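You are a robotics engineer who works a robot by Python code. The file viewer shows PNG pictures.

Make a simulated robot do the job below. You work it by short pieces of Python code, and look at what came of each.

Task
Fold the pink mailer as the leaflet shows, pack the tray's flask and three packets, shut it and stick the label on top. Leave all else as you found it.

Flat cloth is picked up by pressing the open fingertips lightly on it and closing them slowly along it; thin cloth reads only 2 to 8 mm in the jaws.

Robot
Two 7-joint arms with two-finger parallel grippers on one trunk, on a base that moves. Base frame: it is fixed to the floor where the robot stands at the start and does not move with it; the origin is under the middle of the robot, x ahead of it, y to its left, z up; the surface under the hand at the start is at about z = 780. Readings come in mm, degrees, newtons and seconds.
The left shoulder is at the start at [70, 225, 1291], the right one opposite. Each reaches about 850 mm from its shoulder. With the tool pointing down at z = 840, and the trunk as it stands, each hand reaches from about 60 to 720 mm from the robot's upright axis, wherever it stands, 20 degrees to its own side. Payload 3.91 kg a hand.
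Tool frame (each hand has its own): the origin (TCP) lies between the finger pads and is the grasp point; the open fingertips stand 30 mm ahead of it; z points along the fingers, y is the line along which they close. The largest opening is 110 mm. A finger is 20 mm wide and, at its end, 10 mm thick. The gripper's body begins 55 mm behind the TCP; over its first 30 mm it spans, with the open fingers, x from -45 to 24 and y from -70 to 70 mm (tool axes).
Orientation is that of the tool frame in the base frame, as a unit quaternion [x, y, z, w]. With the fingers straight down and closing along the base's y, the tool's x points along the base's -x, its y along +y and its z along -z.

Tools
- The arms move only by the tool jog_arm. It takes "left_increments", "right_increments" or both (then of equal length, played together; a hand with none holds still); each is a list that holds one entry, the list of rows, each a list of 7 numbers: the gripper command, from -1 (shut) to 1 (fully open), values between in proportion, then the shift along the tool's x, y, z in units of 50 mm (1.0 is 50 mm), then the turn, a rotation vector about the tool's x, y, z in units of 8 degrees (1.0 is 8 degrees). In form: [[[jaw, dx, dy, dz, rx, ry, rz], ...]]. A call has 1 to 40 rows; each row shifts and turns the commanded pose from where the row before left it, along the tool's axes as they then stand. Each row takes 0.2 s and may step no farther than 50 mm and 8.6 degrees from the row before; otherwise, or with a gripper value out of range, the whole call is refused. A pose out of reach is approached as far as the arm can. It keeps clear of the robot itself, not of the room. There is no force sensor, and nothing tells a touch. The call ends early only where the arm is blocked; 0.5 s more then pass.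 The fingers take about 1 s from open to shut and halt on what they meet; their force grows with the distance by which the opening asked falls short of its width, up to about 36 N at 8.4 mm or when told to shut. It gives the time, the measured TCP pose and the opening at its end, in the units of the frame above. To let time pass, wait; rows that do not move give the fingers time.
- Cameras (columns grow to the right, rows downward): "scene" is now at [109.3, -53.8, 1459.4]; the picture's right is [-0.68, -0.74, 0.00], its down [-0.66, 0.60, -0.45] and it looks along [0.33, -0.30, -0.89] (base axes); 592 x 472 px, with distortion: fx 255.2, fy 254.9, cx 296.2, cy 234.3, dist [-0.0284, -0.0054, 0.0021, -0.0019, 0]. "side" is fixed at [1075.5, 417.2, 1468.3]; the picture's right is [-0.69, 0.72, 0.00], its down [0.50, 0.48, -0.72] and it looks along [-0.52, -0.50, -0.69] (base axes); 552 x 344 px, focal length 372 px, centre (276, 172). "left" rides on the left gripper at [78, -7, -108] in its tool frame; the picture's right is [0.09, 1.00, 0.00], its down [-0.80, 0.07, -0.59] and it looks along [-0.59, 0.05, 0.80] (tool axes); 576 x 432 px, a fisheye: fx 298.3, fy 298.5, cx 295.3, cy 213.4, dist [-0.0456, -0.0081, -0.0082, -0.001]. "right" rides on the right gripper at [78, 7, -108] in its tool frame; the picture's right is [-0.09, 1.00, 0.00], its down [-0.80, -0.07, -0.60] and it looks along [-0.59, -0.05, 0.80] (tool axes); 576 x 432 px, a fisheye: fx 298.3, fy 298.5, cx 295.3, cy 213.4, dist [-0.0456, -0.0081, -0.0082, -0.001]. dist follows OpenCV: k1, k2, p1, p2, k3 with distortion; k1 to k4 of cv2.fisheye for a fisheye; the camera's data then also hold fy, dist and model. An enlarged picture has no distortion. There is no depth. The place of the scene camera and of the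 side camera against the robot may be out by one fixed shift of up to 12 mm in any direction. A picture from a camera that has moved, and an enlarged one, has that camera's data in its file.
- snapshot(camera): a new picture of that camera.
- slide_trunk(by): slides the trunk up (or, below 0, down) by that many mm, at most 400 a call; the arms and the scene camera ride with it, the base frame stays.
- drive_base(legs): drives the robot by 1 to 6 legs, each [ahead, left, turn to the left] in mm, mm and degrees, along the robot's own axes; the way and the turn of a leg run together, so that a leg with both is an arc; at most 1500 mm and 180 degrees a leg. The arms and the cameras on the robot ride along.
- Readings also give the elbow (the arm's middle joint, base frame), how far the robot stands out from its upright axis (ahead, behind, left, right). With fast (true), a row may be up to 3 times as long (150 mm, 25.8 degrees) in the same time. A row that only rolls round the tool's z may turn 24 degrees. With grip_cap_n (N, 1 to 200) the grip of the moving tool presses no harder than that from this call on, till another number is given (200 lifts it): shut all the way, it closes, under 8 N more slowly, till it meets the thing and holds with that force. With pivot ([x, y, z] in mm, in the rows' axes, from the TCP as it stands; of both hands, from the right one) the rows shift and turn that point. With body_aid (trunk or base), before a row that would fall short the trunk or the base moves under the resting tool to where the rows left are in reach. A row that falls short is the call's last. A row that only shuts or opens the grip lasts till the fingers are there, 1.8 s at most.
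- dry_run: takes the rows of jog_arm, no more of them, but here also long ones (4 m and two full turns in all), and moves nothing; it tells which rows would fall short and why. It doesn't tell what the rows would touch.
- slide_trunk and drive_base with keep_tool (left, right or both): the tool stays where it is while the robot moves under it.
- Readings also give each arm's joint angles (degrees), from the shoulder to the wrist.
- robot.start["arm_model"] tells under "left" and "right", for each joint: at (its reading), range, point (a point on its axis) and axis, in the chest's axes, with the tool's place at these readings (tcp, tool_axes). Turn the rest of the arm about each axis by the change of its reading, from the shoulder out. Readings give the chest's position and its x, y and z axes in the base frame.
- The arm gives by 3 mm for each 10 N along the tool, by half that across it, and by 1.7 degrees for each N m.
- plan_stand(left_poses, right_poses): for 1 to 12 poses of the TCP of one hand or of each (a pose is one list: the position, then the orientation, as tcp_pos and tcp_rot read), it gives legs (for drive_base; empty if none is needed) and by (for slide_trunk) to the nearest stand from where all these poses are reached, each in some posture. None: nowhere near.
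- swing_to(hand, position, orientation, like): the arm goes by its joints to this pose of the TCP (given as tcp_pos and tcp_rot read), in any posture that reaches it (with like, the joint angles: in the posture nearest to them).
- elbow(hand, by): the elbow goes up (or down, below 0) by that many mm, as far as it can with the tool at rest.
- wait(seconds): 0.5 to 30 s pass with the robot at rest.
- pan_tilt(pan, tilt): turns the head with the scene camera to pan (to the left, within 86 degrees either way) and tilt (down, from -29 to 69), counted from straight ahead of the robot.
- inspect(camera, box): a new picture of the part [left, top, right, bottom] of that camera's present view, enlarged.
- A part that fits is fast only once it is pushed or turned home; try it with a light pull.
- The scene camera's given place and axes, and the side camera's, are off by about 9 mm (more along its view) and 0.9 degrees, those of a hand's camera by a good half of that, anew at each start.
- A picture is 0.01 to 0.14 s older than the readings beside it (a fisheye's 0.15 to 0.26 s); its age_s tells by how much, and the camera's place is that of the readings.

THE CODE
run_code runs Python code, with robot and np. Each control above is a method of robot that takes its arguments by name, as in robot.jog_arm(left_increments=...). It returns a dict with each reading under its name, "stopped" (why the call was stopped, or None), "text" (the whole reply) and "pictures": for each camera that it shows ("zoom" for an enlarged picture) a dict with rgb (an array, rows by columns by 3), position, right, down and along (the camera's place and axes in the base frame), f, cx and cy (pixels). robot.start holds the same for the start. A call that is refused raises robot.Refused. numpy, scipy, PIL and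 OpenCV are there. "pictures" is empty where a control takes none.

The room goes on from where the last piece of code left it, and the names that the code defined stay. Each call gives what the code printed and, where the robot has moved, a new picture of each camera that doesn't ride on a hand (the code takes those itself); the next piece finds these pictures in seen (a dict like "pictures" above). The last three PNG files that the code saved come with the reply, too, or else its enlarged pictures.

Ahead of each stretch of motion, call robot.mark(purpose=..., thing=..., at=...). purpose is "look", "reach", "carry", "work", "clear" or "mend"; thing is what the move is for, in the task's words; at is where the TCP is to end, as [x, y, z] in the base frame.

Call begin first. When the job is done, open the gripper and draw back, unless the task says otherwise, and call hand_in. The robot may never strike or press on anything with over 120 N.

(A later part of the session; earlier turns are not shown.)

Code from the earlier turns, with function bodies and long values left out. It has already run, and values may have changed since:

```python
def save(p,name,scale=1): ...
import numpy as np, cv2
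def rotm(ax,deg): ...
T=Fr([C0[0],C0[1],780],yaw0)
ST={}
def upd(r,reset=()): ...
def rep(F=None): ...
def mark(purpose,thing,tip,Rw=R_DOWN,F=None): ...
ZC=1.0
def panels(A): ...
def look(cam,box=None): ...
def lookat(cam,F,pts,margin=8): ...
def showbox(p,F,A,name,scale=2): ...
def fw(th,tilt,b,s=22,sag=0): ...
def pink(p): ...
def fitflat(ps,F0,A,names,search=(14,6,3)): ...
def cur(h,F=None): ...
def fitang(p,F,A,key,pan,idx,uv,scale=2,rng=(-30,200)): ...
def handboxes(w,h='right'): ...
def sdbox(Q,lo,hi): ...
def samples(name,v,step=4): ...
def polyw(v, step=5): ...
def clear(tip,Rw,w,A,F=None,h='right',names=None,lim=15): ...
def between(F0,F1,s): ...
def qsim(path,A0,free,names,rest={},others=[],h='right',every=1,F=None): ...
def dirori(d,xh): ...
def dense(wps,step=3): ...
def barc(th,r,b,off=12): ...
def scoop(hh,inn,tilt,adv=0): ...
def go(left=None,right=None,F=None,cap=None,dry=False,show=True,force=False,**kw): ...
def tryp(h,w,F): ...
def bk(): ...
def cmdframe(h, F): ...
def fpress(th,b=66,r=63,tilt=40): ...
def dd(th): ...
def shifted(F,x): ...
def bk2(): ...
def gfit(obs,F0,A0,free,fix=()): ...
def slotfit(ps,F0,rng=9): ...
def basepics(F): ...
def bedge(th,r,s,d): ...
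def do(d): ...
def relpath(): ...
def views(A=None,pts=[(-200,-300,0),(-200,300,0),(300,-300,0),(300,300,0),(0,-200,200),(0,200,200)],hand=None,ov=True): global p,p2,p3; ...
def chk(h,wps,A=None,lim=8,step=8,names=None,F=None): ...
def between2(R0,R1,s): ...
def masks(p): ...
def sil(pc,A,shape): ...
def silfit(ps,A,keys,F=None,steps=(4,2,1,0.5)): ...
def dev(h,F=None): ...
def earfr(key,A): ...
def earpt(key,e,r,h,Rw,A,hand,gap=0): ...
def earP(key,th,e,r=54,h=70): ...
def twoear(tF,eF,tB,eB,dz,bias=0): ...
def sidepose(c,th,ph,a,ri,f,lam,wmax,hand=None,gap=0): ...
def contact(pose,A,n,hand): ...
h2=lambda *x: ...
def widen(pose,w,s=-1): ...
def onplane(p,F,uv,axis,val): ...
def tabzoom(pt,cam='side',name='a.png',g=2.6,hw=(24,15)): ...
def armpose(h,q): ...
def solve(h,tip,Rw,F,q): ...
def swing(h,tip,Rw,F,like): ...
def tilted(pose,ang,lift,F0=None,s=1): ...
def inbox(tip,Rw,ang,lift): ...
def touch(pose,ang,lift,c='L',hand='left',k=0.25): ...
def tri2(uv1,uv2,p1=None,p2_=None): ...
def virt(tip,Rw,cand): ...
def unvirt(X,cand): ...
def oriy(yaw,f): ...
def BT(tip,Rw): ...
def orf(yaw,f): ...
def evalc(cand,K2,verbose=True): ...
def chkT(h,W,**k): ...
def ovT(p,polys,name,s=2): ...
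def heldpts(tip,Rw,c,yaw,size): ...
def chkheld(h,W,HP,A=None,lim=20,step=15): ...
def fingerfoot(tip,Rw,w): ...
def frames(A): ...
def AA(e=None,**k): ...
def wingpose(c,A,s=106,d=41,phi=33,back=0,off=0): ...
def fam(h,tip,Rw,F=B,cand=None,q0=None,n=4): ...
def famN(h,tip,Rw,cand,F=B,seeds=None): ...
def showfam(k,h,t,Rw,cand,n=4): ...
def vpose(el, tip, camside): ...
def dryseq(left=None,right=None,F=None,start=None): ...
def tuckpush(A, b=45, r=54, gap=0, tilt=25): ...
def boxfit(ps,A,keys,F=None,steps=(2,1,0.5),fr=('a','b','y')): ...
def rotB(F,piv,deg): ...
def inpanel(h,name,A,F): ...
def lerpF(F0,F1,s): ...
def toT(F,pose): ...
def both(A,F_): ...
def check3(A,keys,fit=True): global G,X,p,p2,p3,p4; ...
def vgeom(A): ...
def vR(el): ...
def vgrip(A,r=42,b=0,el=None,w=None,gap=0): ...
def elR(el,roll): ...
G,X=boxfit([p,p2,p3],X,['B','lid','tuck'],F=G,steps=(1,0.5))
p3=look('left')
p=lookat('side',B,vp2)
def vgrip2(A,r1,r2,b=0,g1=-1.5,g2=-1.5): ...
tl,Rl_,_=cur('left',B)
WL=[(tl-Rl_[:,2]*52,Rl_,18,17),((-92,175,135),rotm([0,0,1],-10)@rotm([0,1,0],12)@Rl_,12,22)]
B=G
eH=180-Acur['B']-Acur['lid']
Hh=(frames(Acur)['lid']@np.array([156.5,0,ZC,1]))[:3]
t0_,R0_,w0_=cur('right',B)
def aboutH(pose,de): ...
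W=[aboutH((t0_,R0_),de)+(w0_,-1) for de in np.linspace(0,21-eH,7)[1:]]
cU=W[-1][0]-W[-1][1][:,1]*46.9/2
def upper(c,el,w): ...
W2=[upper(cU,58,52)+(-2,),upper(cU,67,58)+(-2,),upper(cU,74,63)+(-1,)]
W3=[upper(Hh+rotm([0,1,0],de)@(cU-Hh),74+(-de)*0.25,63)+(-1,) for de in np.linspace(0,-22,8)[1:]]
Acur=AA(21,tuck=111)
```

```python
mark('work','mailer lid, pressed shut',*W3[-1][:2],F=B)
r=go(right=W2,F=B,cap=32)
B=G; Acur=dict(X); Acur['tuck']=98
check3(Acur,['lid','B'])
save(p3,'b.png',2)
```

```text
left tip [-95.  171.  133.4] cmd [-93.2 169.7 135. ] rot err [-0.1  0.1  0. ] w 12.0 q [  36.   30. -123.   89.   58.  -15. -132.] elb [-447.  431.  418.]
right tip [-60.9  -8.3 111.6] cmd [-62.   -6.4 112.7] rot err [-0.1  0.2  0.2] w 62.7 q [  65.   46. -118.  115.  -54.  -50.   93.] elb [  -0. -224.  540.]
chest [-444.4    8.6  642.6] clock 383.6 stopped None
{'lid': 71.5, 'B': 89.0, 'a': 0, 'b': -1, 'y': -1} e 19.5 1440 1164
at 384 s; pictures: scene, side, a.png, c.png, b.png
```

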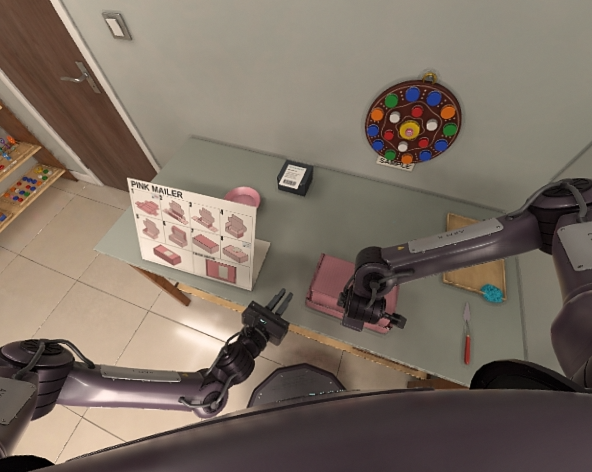

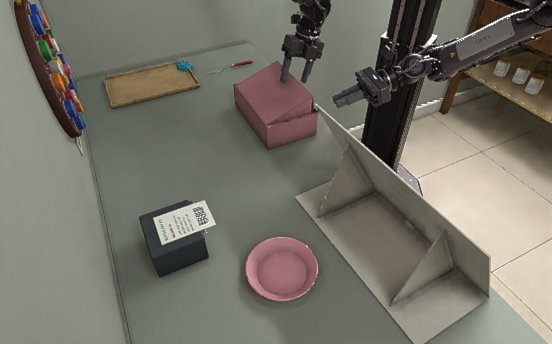

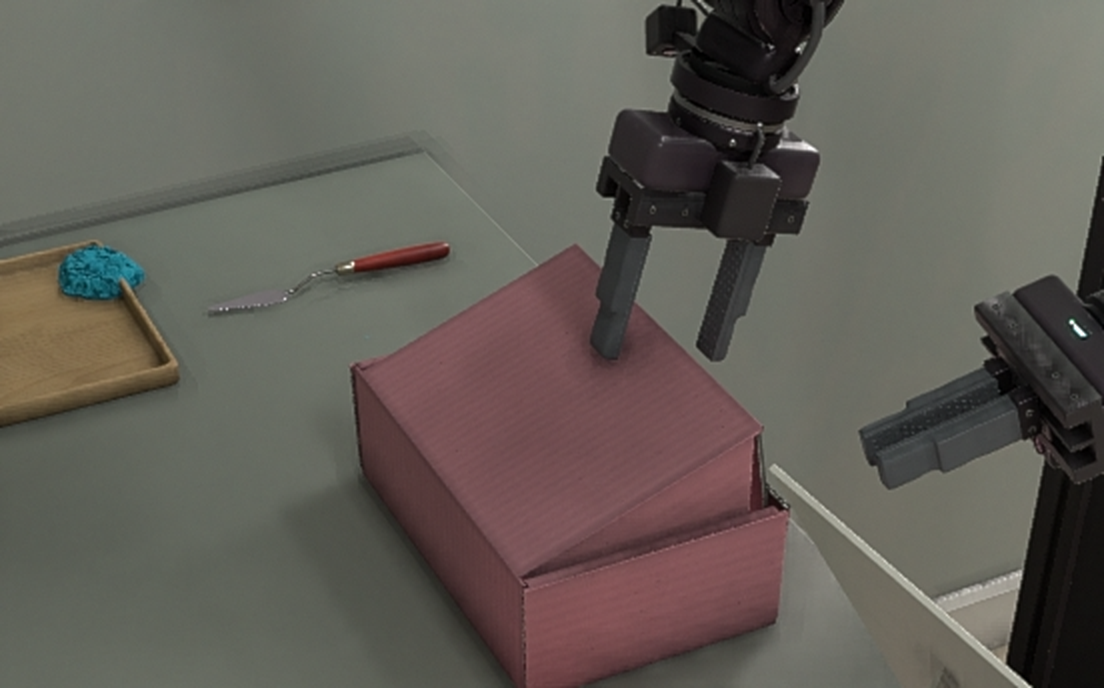

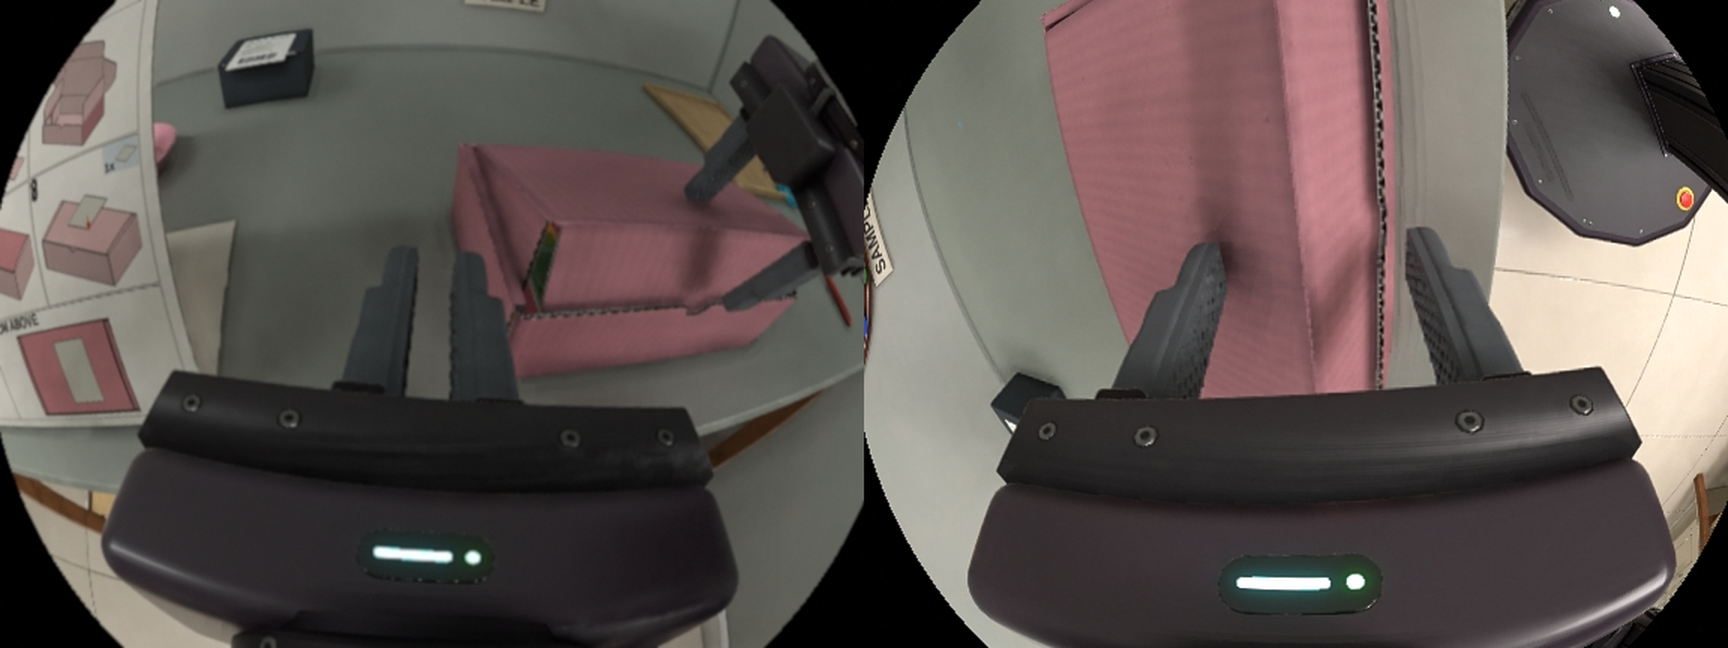

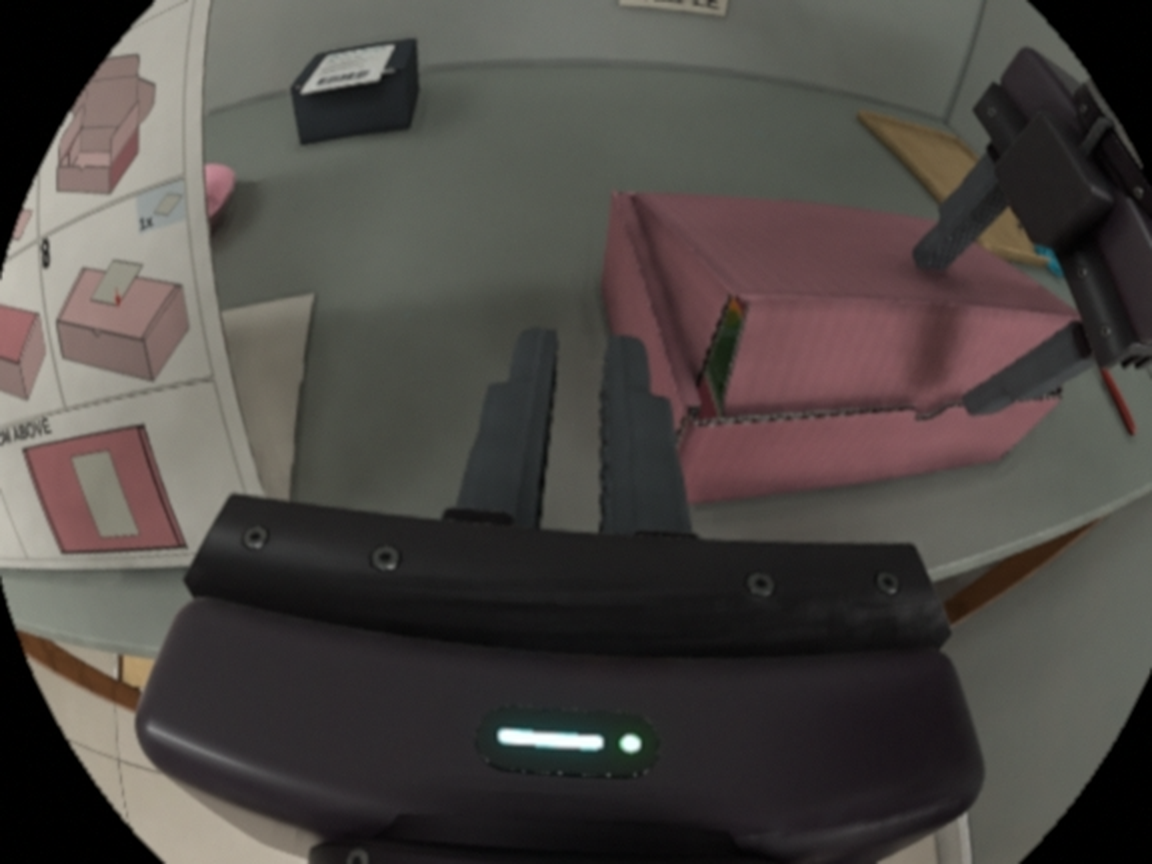

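```python
B=G; Acur=dict(X)
Hh=(frames(Acur)['lid']@np.array([156.5,0,ZC,1]))[:3]
t0_,R0_,w0_=cur('right',B); cU=t0_-R0_[:,1]*w0_/2; rr=np.linalg.norm((cU-Hh)[[0,2]]); a0=np.degrees(np.arcsin((cU[2]-Hh[2])/rr)); a1=np.degrees(np.arcsin((77.0-Hh[2])/rr)); print(cU,rr,a0,a1)
W3=[upper(Hh+rotm([0,1,0],de)@(cU-Hh),74+(-de)*0.35,63)+(-1,) for de in (a1-a0)*np.array([.15,.32,.5,.67,.82,.93,1])]
r=go(right=W3,F=B,cap=32)
Acur=AA(0,tuck=88)
check3(Acur,['lid','B'])
save(p3,'b.png',2)
save(lookat('side',B,[(-90,-130,0),(-90,130,0),(90,-130,0),(90,130,0),(-90,-130,120),(90,-130,120)],3),'a.png',2)
```

```text
[-34.7  -5.7 121.4] 122.77888404223899 20.466462819299934 -0.6944961263643211
left tip [-99.9 171.6 133.6] cmd [-97.7 169.9 135. ] rot err [-0.1  0.1  0. ] w 12.0 q [  36.   30. -123.   89.   58.  -15. -132.] elb [-447.  431.  418.]
right tip [-72.5  -6.   73.4] cmd [-73.6  -5.7  72.3] rot err [-0.  -0.3  0.2] w 62.8 q [  62.   45. -118.  108.  -47.  -42.   86.] elb [  -7. -223.  529.]
chest [-444.9    8.9  642.7] clock 385.2 stopped None
{'lid': 91.5, 'B': 89.0, 'a': 0, 'b': -0.5, 'y': 0} e -0.5 1363 1274
at 385 s; pictures: scene, side, c.png, b.png, a.png
```

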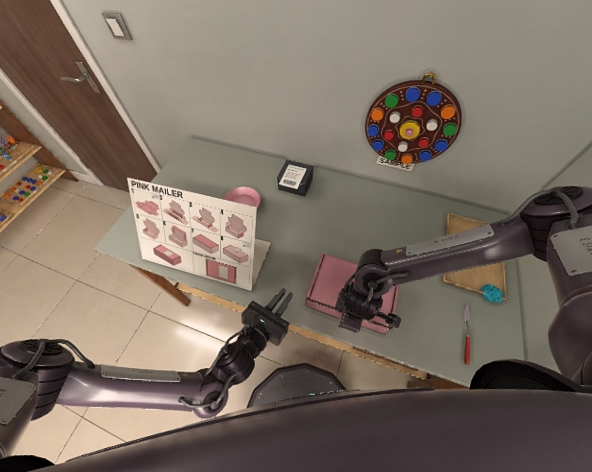

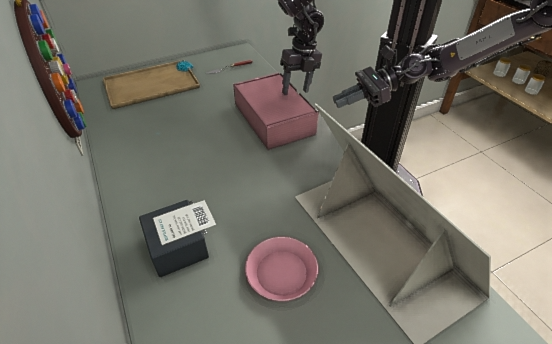

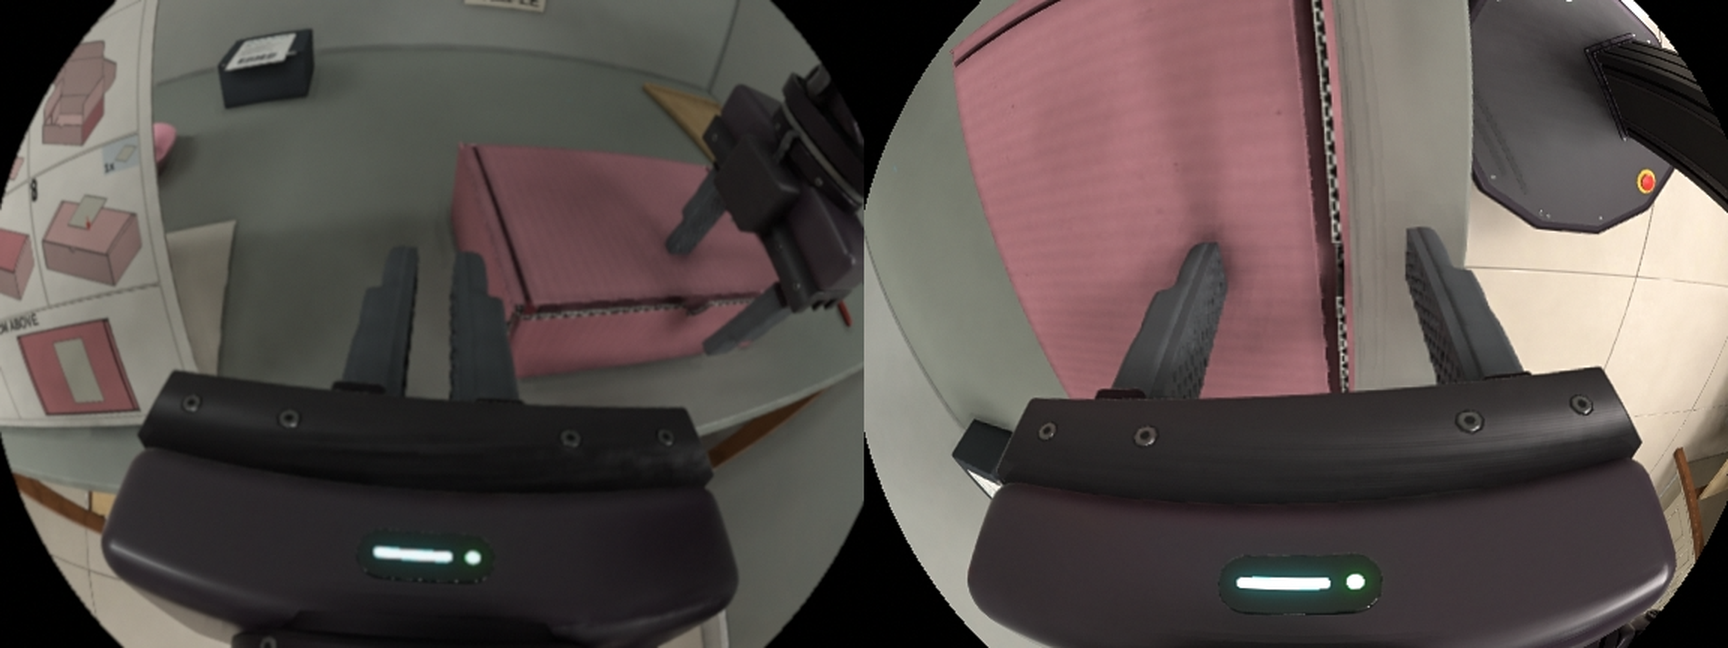

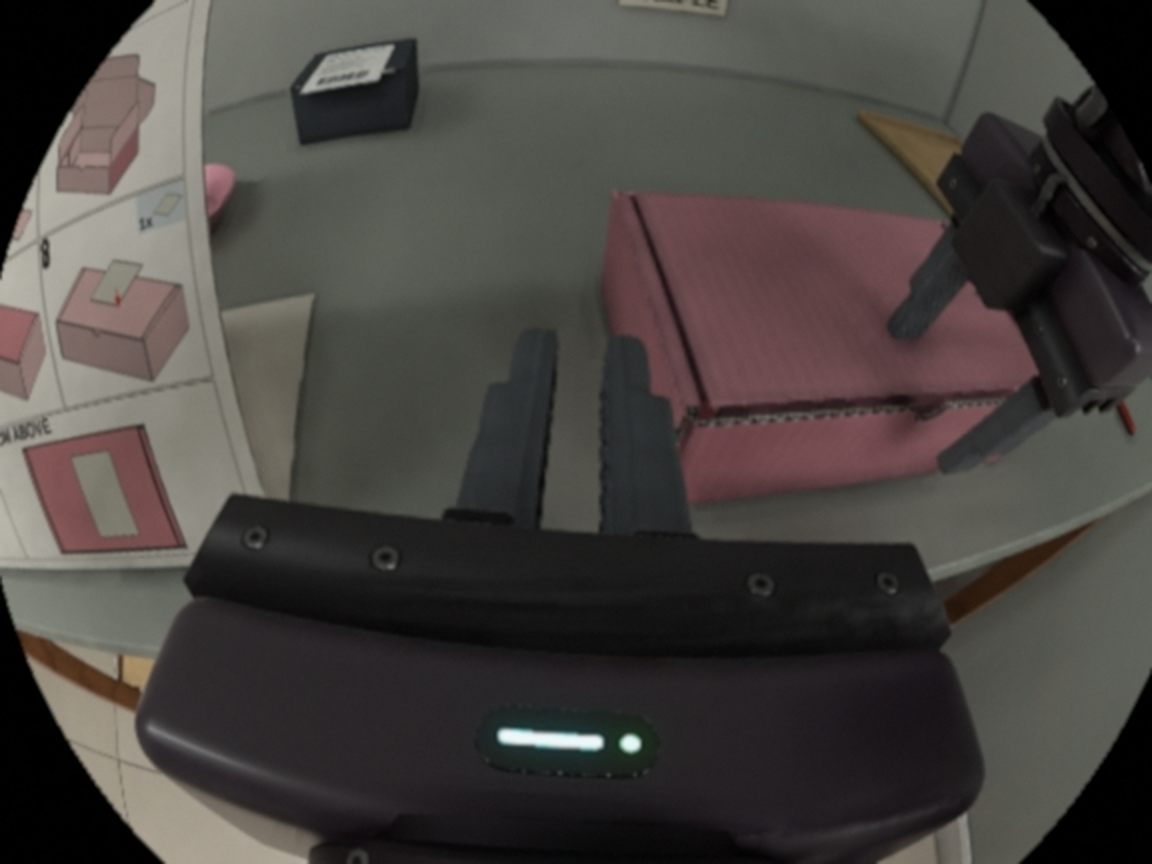

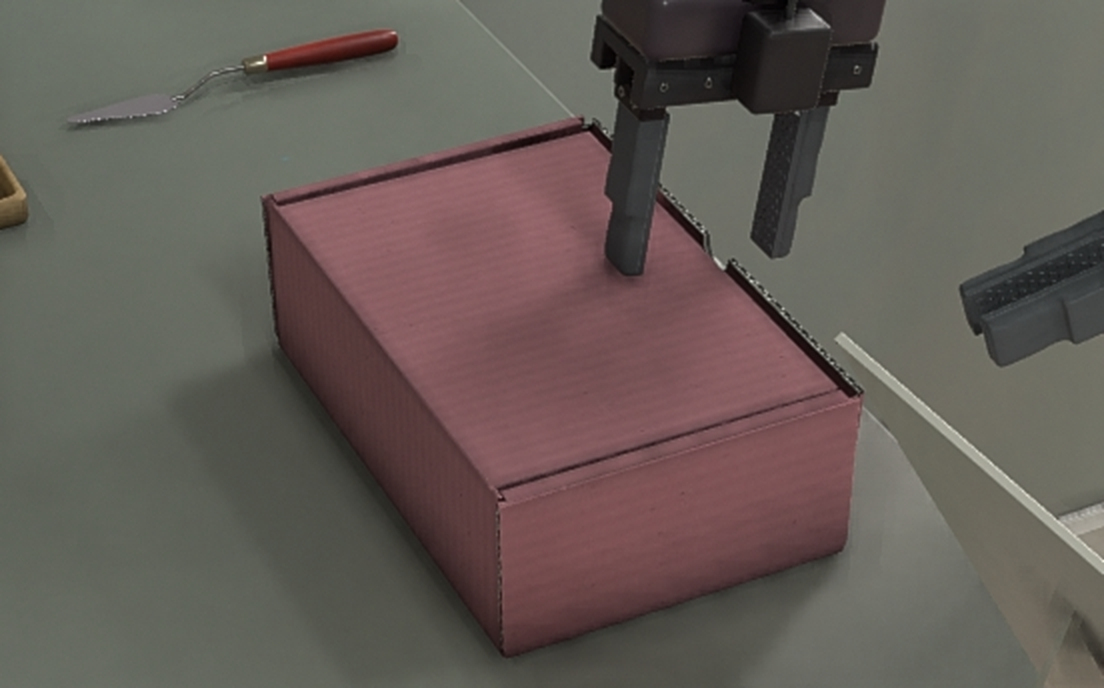

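```python
ps0=look('scene'); 
pl=look('scene',[196,250,248,292]); save(pl,'a.png',2)
pl2=look('left',[0,195,110,290]); save(pl2,'b.png',2)
pl3=look('scene',[205,208,255,250]); save(pl3,'c.png',2)
```

```text
at 385 s; pictures: a.png, b.png, c.png
```

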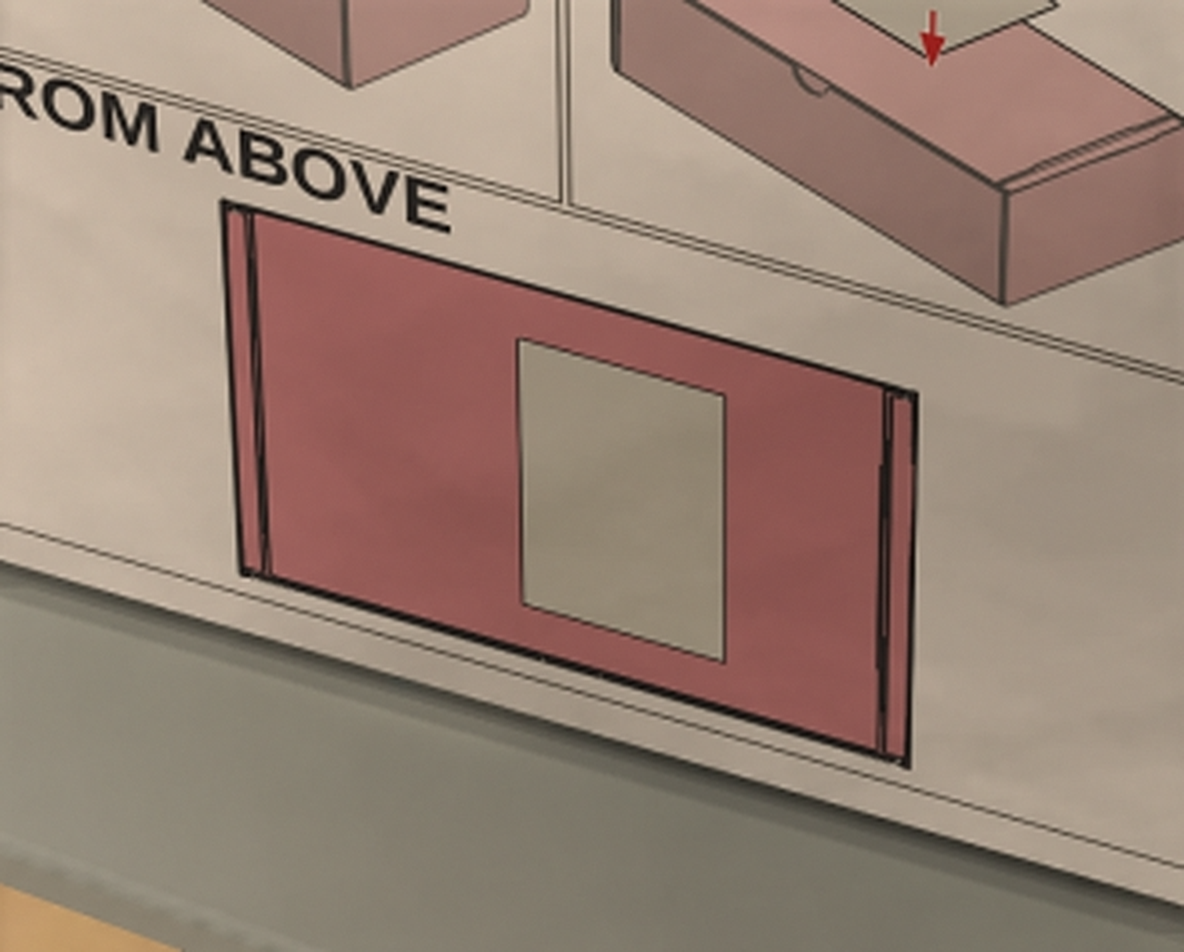

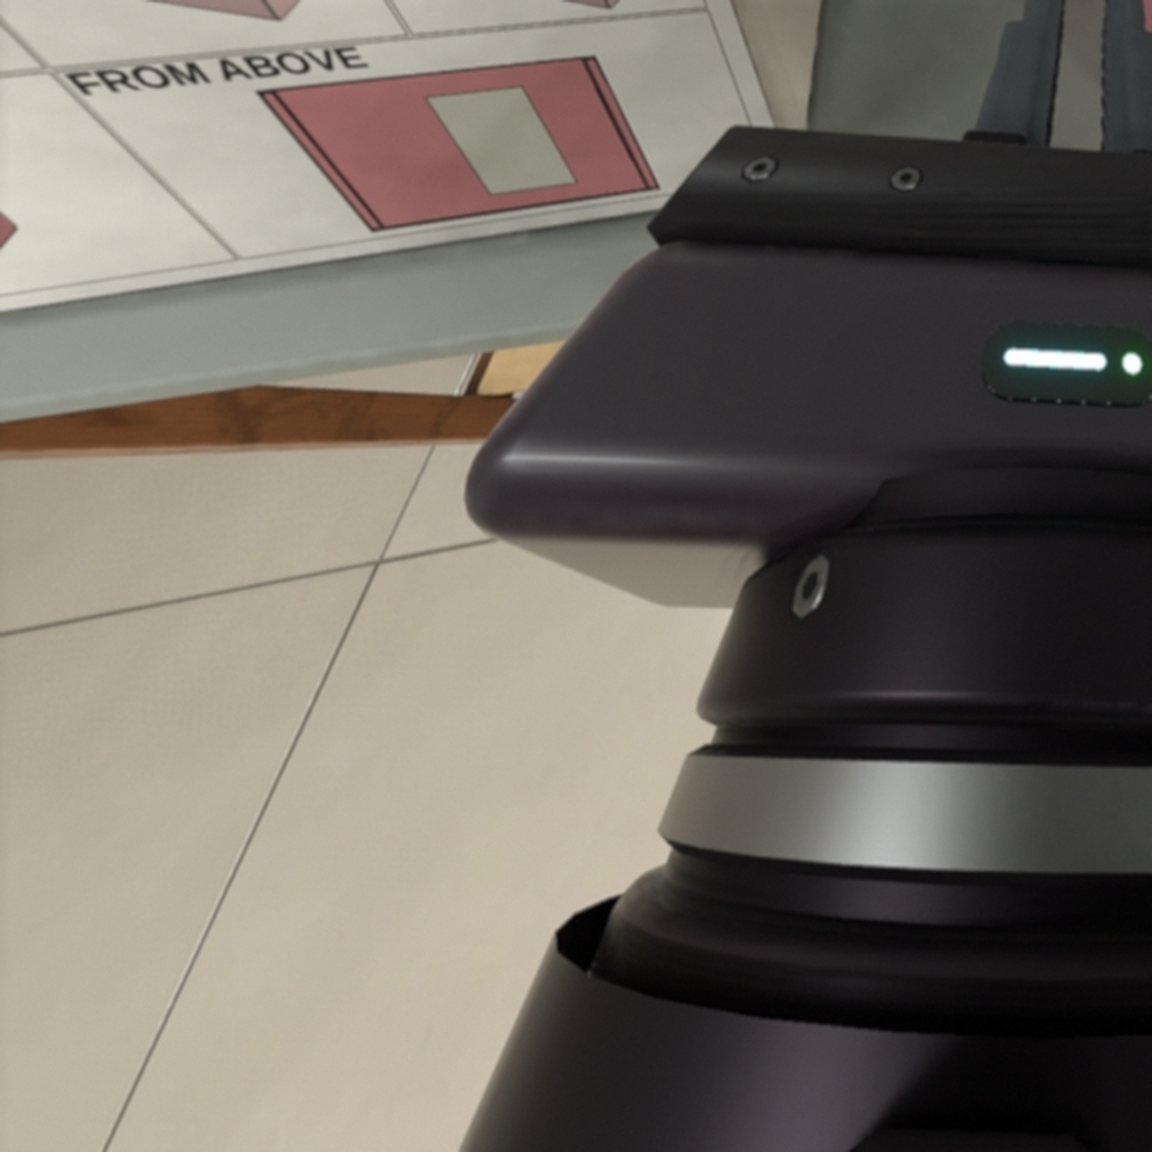

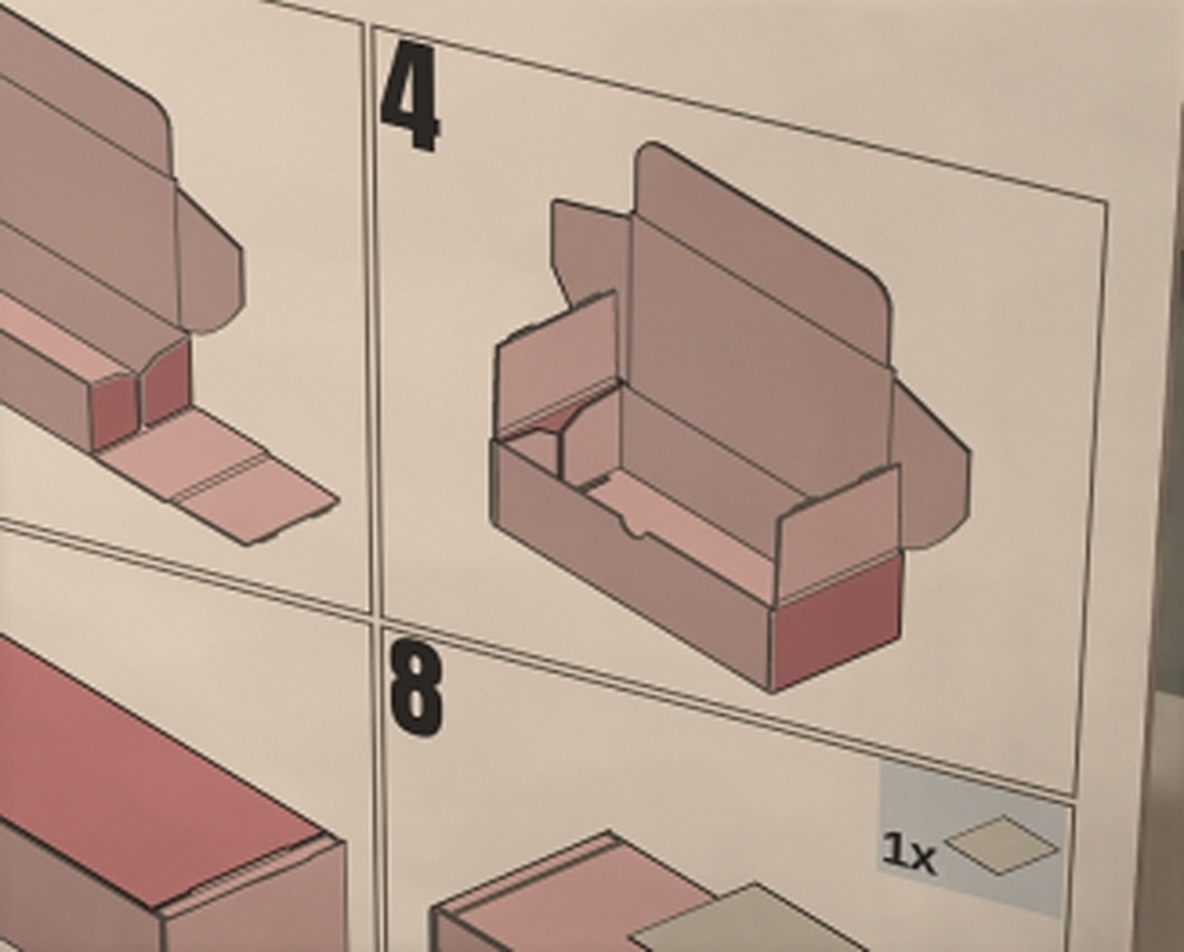

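```python
dst=np.float32([[80.5,127.2],[80.5,-127.2],[-80.5,-127.2],[-80.5,127.2]])
for src,lab in[([(222,201),(917,392),(908,768),(241,575)],[(517,338),(725,395),(726,663),(523,604)]),([(259,93),(596,57),(658,188),(372,231)],[(426,98),(523,86),(576,182),(491,195)])]:
    Hm=cv2.getPerspectiveTransform(np.float32(src),dst); q=cv2.perspectiveTransform(np.float32([lab]),Hm)[0]; print(q.round(1),q.mean(0))
B=G; Acur=dict(X); Acur.update(wL=88.5,wR=88.5,tuck=88); print(T.l(B.o),B.yaw-T.yaw)
def labR(psi,pitch=0):
    # tool level, yawed psi to the left, camera on its right; the label is pitched far-end-down by pitch
    Rw=dirori([-np.cos(np.radians(psi)),-np.sin(np.radians(psi)),0],[np.sin(np.radians(psi)),-np.cos(np.radians(psi)),0])
    return rotm([0,1,0],pitch)@Rw
x,y,hd=ST['robot x, y, heading']; C0=T.l([x,y,780]); h0=hd-T.yaw
for dz in(-200,-260,-320):
    cand=(C0[0],C0[1],h0,dz); print('dz',dz)
    for nm,t,Rw in[('grasp35',B.l(T.w([322,338,75])),labR(35)),('grasp45',B.l(T.w([322,338,75])),labR(45)),('place35',np.array([-40,-22,97.]),labR(35,9)),('place45',np.array([-40,-22,97.]),labR(45,9))]:
        showfam(nm,'right',t,Rw,cand,3)
```

```text
[[ 57.2  17.9]
 [ 57.4 -58.3]
 [-57.3 -59. ]
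 [-57.   17.6]] [  0.1 -20.4]
[[ 57.9  18. ]
 [ 58.9 -58.8]
 [-57.5 -58.4]
 [-58.3  17.1]] [  0.3 -20.5]
[-8.7  3.4  0. ] -0.25
dz -200
grasp35 [329. 336.  75.] 87
        [  66.    1. -147.   30.   24.  -44.   42.] elb [-47.  -8. 308.]
        [ 47.  -2. -70.  20.  39.   1. -29.] elb [-97. -12. 243.]
        [  35.  -12.    4.   34.   -1.   20. -102.] elb [-145.   -2.  216.]
grasp45 [329. 336.  75.] 86
        [  63.    4. -146.   23.   35.  -31.   37.] elb [-47. -24. 292.]
        [ 46.   5. -67.  27.  31.  11. -31.] elb [-79. -45. 240.]
        [  36.   -6.    3.   33.  -14.   18. -102.] elb [-125.  -23.  215.]
        [  49.  -15.   79.   18.  -40.   -9. -170.] elb [-113.   17.  251.]
place35 [-40. -22.  97.] 24
        [-18.  61. -81. 125.  84.   7. -59.] elb [-187. -392.  290.]
        [-40.  57. -56. 126.  71.  12. -61.] elb [-241. -411.  301.]
        [-56.  48. -36. 128.  56.  17. -65.] elb [-306. -418.  313.]
place45 [-40. -22.  97.] 30
        [   1.   69. -102.  123.   84.    9.  -50.] elb [-138. -386.  319.]
        [-24.  69. -73. 124.  74.  13. -52.] elb [-176. -408.  327.]
        [-46.  64. -47. 126.  63.  17. -54.] elb [-222. -424.  334.]
dz -260
grasp35 [329. 336.  75.] 67
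        [  80.    7. -146.   50.   23.  -50.   38.] elb [-11. -23. 315.]
        [ 55.  14. -90.  46.  38. -22. -19.] elb [-40. -72. 212.]
        [ 34.   1. -31.  51.  21.   3. -70.] elb [-121.  -53.  144.]
        [  32.  -23.   25.   52.  -13.    6. -124.] elb [-188.   29.  157.]
grasp45 [329. 336.  75.] 71
        [  78.   11. -147.   47.   35.  -38.   32.] elb [ -5. -42. 305.]
        [ 53.  18. -84.  48.  32.  -8. -21.] elb [-35. -96. 210.]
        [ 32.   3. -20.  53.   2.   7. -77.] elb [-120.  -66.  140.]
        [  37.  -22.   39.   49.  -30.   -5. -132.] elb [-170.   30.  166.]
place35 [-40. -22.  97.] 18
        [-25.  68. -78. 138.  83.   8. -66.] elb [-182. -408.  262.]
        [-42.  65. -58. 139.  75.  11. -67.] elb [-217. -422.  271.]
        [-56.  60. -42. 140.  66.  13. -68.] elb [-258. -431.  281.]
place45 [-40. -22.  97.] 27
        [   5.   78. -108.  137.   84.   10.  -55.] elb [-127. -397.  300.]
        [-22.  78. -79. 137.  78.  12. -56.] elb [-151. -412.  307.]
        [-46.  76. -53. 138.  71.  14. -57.] elb [-178. -424.  313.]
dz -320
grasp35 [329. 336.  75.] 65
        [  91.   10. -146.   63.   19.  -52.   41.] elb [  3. -35. 313.]
        [ 61.  21. -92.  60.  35. -30. -19.] elb [-13. -99. 185.]
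        [ 36.   8. -39.  62.  23. -10. -64.] elb [-98. -78.  91.]
        [  29.  -21.   13.   64.   -5.   -3. -115.] elb [-195.   21.   88.]
grasp45 [329. 336.  75.] 66
        [  89.   15. -146.   61.   33.  -39.   31.] elb [ 11. -58. 301.]
        [ 59.  26. -87.  61.  29. -16. -19.] elb [ -11. -123.  182.]
        [ 33.   8. -25.  64.   4.  -3. -71.] elb [-107.  -87.   82.]
place35 [-40. -22.  97.] 0
place45 [-40. -22.  97.] 0
at 385 s; pictures: none, as the robot has not moved
```

```python
t0_,R0_,w0_=cur('right',B)
def labR(psi,pitch=0,nose=0):
    d=np.array([-np.cos(np.radians(psi))*np.cos(np.radians(nose)),-np.sin(np.radians(psi))*np.cos(np.radians(nose)),np.sin(np.radians(nose))])
    return rotm([0,1,0],pitch)@dirori(d,[np.sin(np.radians(psi)),-np.cos(np.radians(psi)),0])
WR=[(t0_+[0,0,22],R0_,63,11),((-40,20,135),labR(12,0,70),50,25)]
mark('clear','mailer lid',*WR[-1][:2],F=B)
r=go(right=WR,F=B)
check3(Acur,['lid','B'])
save(p3,'b.png',2)
save(lookat('side',B,[(-90,-130,0),(-90,130,0),(90,-130,0),(90,130,0),(-90,-130,120),(90,-130,120)],3),'a.png',2)
```

```text
left tip [-99.7 172.1 133.5] cmd [-97.7 170.4 135. ] rot err [-0.1  0.1  0. ] w 12.0 q [  36.   30. -123.   89.   58.  -15. -132.] elb [-445.  429.  419.]
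right tip [-40.1  18.7 136.1] cmd [-40.  20. 135.] rot err [-0. -0.  0.] w 50.1 q [  70.   46. -119.  117.  -52.  -52.   82.] elb [   3. -220.  553.]
chest [-444.7    9.3  642.2] clock 386.6 stopped None
{'lid': 91.5, 'B': 89.0, 'a': 0, 'b': -1, 'y': 0} e -0.5 1313 1295
at 387 s; pictures: scene, side, c.png, b.png, a.png
```

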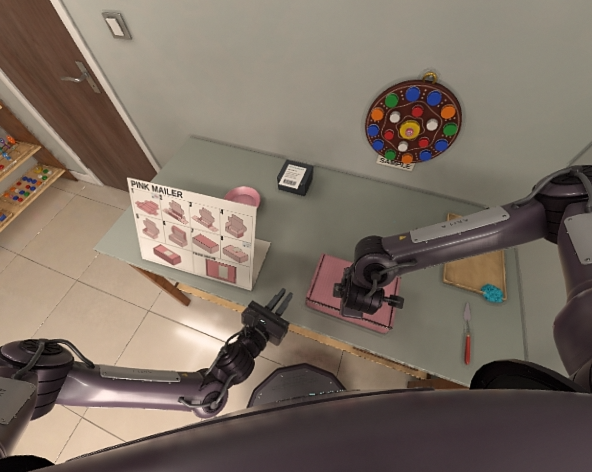

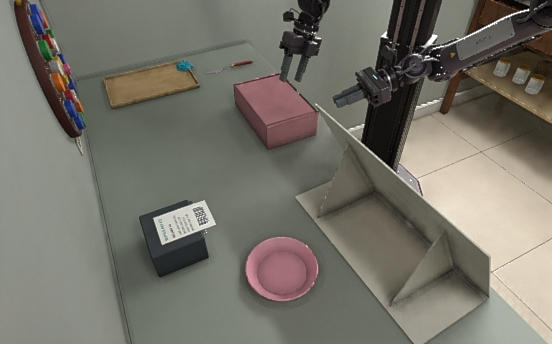

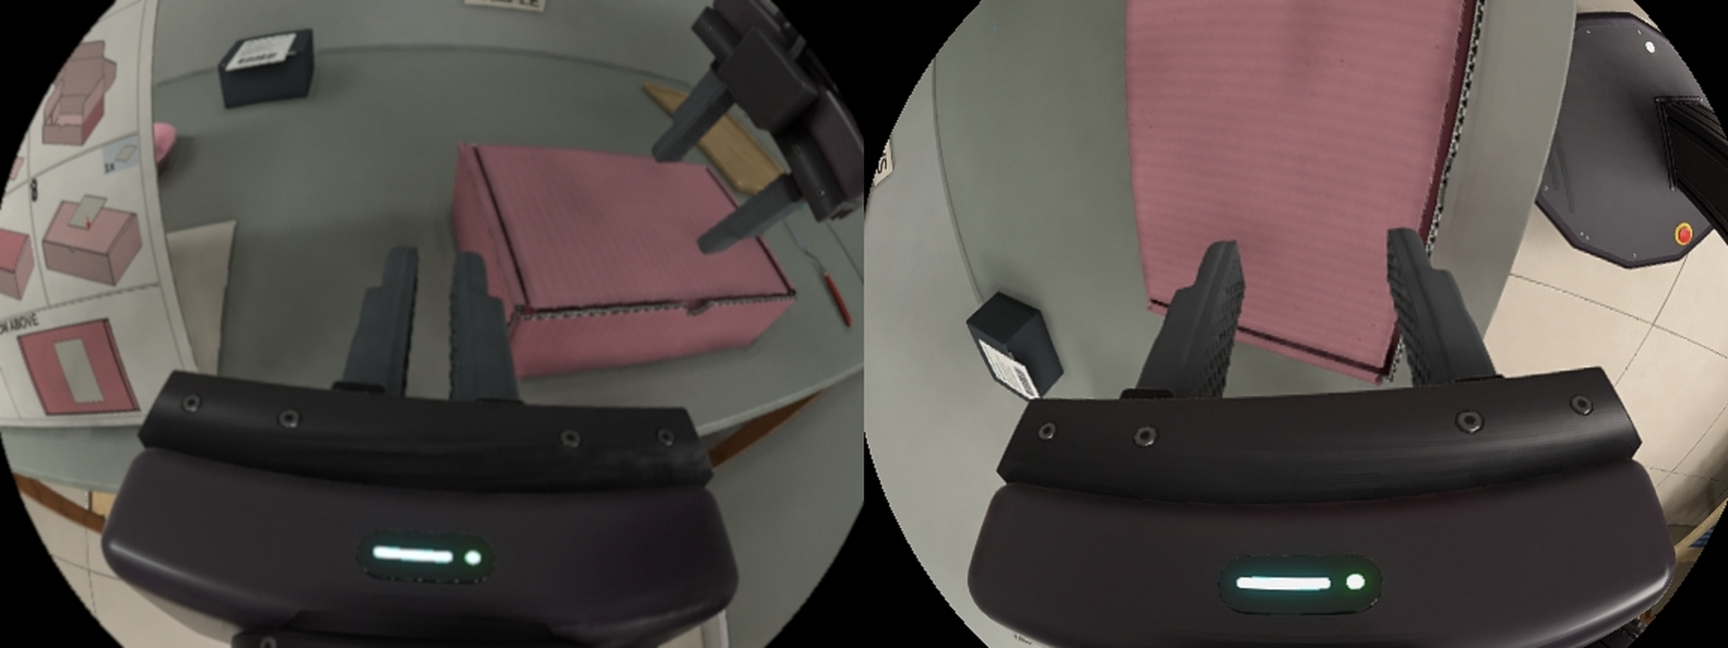

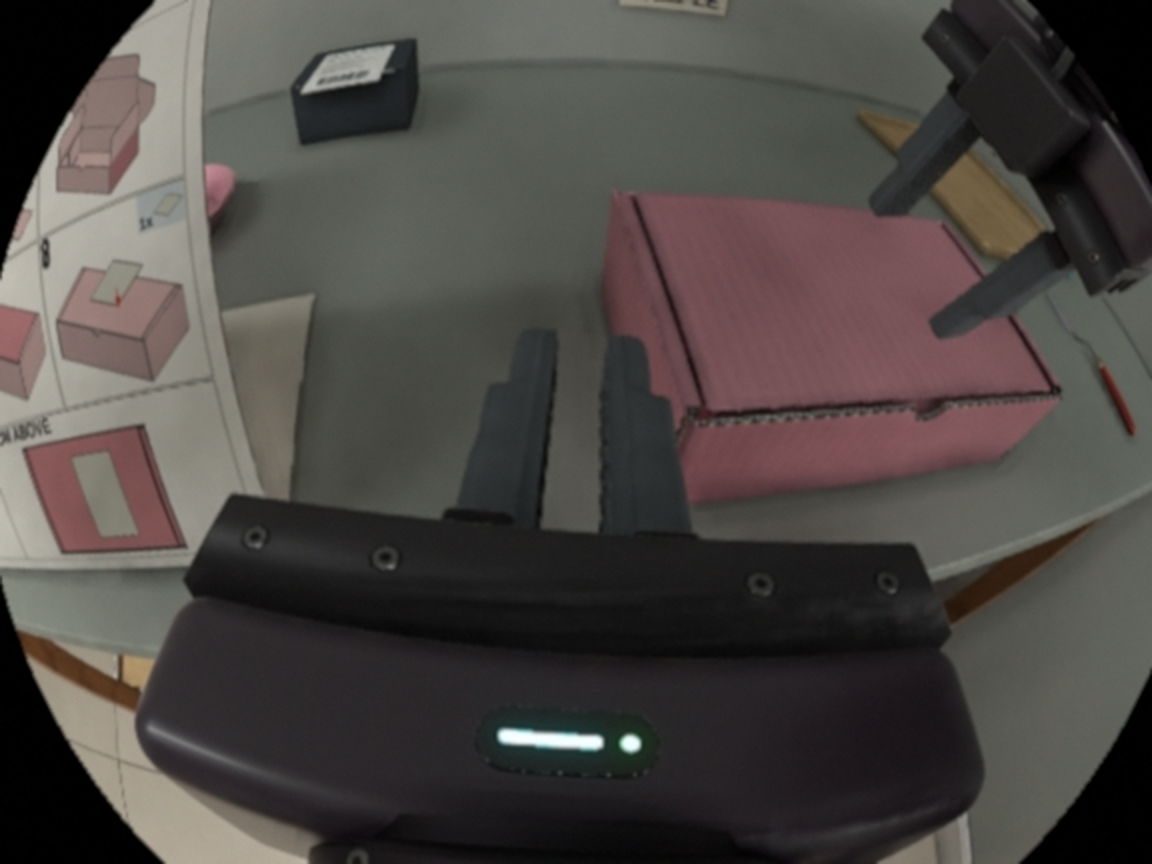

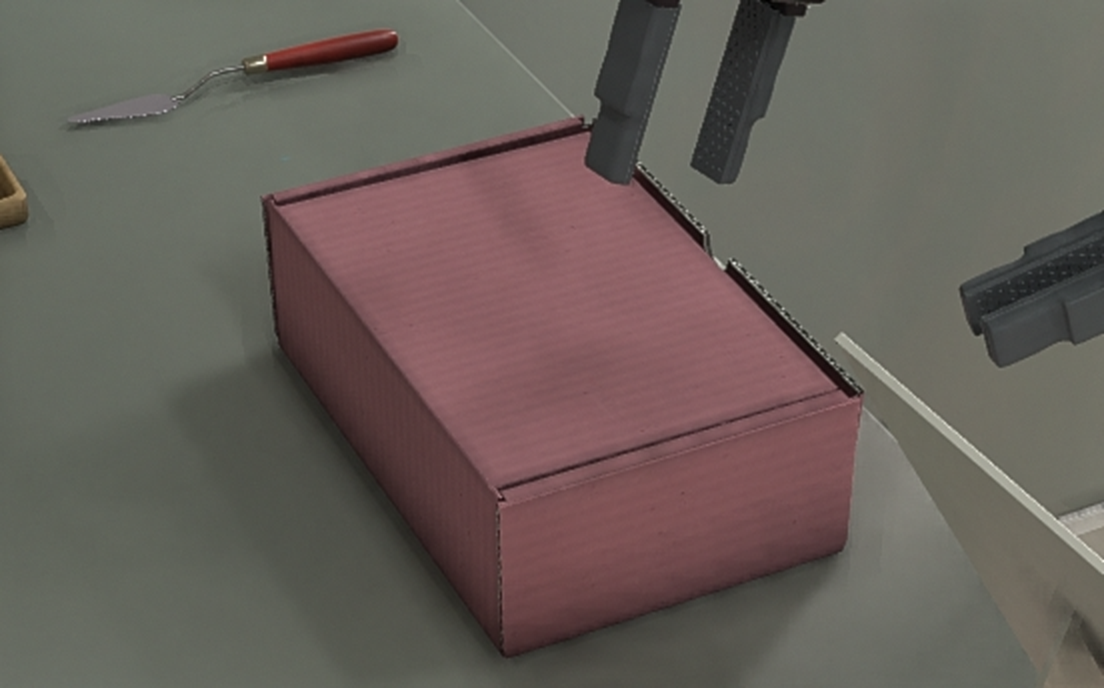

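```python
B=G
cand=(C0[0],C0[1],h0,-215)
tl,Rl_,_=cur('left',B); showfam('Lnow','left',tl,Rl_,cand,5)
for nm,t,Rw in[('press a',(35,-20,80),orf(-25,20)),('press jaws a',(35,-20,80),dirori([-0.25,0.25,1],[0,-1,0])),('press jaws a2',(35,-20,80),dirori([-0.25,0.25,1],[0,1,0])),('press near',(-40,-20,80),orf(0,10)),('press v',(35,-20,80),orf(0,0))]:
    showfam(nm,'left',np.array(t,float),Rw,cand,3)
WR=[((60,115,150),labR(26,0,55),40,35),((165,205,145),labR(38,0,38),28,35)]
_=go(right=WR,dry=True)
showfam('Rmid','right',B.l(T.w(WR[-1][0])),WR[-1][1],cand,5)
```

```text
Lnow [-98. 171. 135.] 38
        [  66.   38. -142.  135.   72.  -36. -149.] elb [-405.  500.  314.]
        [  54.   46. -128.  136.   61.  -32. -153.] elb [-463.  503.  288.]
        [  37.   52. -110.  137.   50.  -29. -157.] elb [-519.  491.  263.]
        [  19.   54.  -91.  137.   41.  -27. -161.] elb [-565.  470.  243.]
        [   2.   52.  -72.  138.   32.  -25. -165.] elb [-607.  438.  226.]
        [ -15.   46.  -54.  138.   21.  -23. -170.] elb [-648.  391.  211.]
press a [ 35. -20.  80.] 21
        [  99.  -22. -111.   81.  -54.   -3.  -40.] elb [-206.  263.  464.]
        [ 84. -18. -98.  78. -67. -17. -53.] elb [-208.  283.  394.]
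        [ 70. -17. -85.  75. -77. -32. -63.] elb [-221.  281.  332.]
press jaws a [ 35. -20.  80.] 27
        [ 107.  -23. -119.   82.  -39.   10. -101.] elb [-212.  259.  498.]
        [  89.  -16. -103.   78.  -59.   -5. -118.] elb [-208.  293.  418.]
        [  72.  -15.  -85.   74.  -74.  -22. -131.] elb [-221.  294.  340.]
press jaws a2 [ 35. -20.  80.] 27
        [ 108.  -23. -120.   82.  -39.   10.   79.] elb [-212.  258.  499.]
        [  91.  -17. -105.   79.  -57.   -3.   64.] elb [-207.  291.  428.]
        [ 72. -15. -86.  74. -73. -22.  49.] elb [-220.  294.  342.]
press near [-40. -20.  80.] 0
press v [ 35. -20.  80.] 0
9 rows; every row is in reach
right max ik err 0.0 end q [  75.   28. -134.   80.    6.  -40.   29.] elb [  13. -129.  560.]
Rmid [173. 203. 145.] 83
        [ 121.   27. -147.  114.  -23.  -38.   65.] elb [  -2. -133.  553.]
        [  90.   49. -108.  113.  -34.  -46.   36.] elb [  16. -225.  421.]
        [ 49.  49. -62. 113. -37. -55.  10.] elb [ -24. -252.  298.]
        [ 19.  32. -28. 113. -27. -63. -29.] elb [-112. -227.  188.]
        [  6.   9. -16. 114.   1. -66. -78.] elb [-212. -158.  134.]
        [   3.  -18.   -9.  113.   28.  -62. -128.] elb [-294.  -48.  145.]
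at 387 s; pictures: scene, side
```

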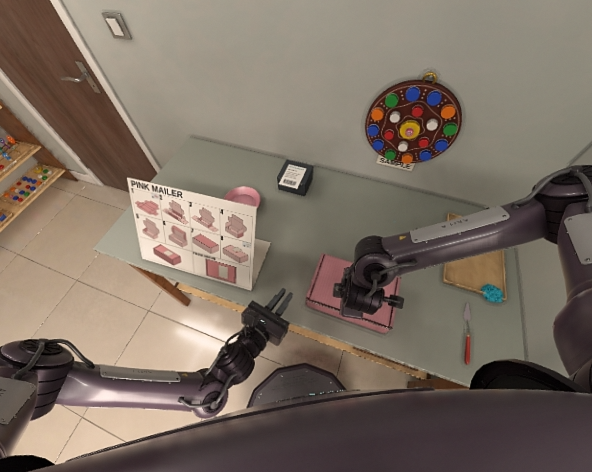

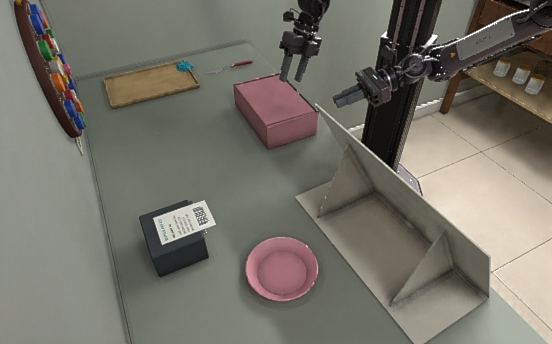

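```python
Rg=labR(40,0,6); gl=np.array([321.5,338,75.0])
mark('reach','label',gl,Rg)
r=go(right=WR,show=False)
r=upd(robot.slide_trunk(by=-215,keep_tool='both'),('left','right'))
print([l for l in r['text'].split('\n') if not any(l.startswith(s) for s in('clock','left_','right_','trunk travel','robot x','stands out','chest','head pan'))])
rep(T)
WR=[((235,265,110),labR(40,0,16),26,30),(gl-Rg[:,2]*48,Rg,24,18)]
chkT('right',WR+[(gl,Rg,20)],lim=25,step=20)
_=go(right=WR+[(gl,Rg,20,12)],dry=True)
```

```text
[]
left tip [-106.8  176.4  135.3] cmd [-106.8  176.4  135.3] rot err [-0.  0.  0.] w 12.0 q [  54.   46. -122.  133.   54.  -34. -147.] elb [-462.  503.  293.]
right tip [165.  204.4 143.8] cmd [165.  204.4 143.8] rot err [-0.  0.  0.] w 27.4 q [  90.   49. -108.  108.  -31.  -43.   33.] elb [  17. -225.  424.]
chest [-444.8   10.   430.2] clock 393.2 stopped None
right [262. 281.  98.] 25 {'B': '16 wrist', 'lid': '17 wrist', 'eBL': '18 wrist', 'wL': '17 wrist', 'oL': '15 wrist', 'iL': '17 wrist'}
right [272. 289.  92.] 25 {'B': '4 wrist', 'lid': '5 wrist', 'eBL': '7 wrist', 'wL': '5 wrist', 'oL': '4 wrist', 'iL': '5 wrist'}
right [282. 298.  86.] 24 {'B': '-6 wrist', 'lid': '-1 wrist', 'eBL': '-6 wrist', 'wL': '1 wrist', 'oL': '-8 wrist', 'iL': '-1 wrist'}
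right [292. 306.  80.] 24 {'B': '7 wrist', 'lid': '14 wrist', 'eBL': '7 wrist', 'wL': '16 wrist', 'oL': '5 wrist', 'iL': '13 wrist'}
right [304. 316.  78.] 23 {'B': '23 wrist', 'eBL': '23 wrist', 'oL': '21 wrist'}
right [317. 327.  77.] 21 {'z': '24 rail'}
right [329. 337.  75.] 20 {'z': '22 rail'}
12 rows; every row is in reach
right max ik err 0.0 end q [  64.    8. -119.   30.   28.  -22.   16.] elb [-34. -37. 290.]
at 393 s; pictures: scene, side
```

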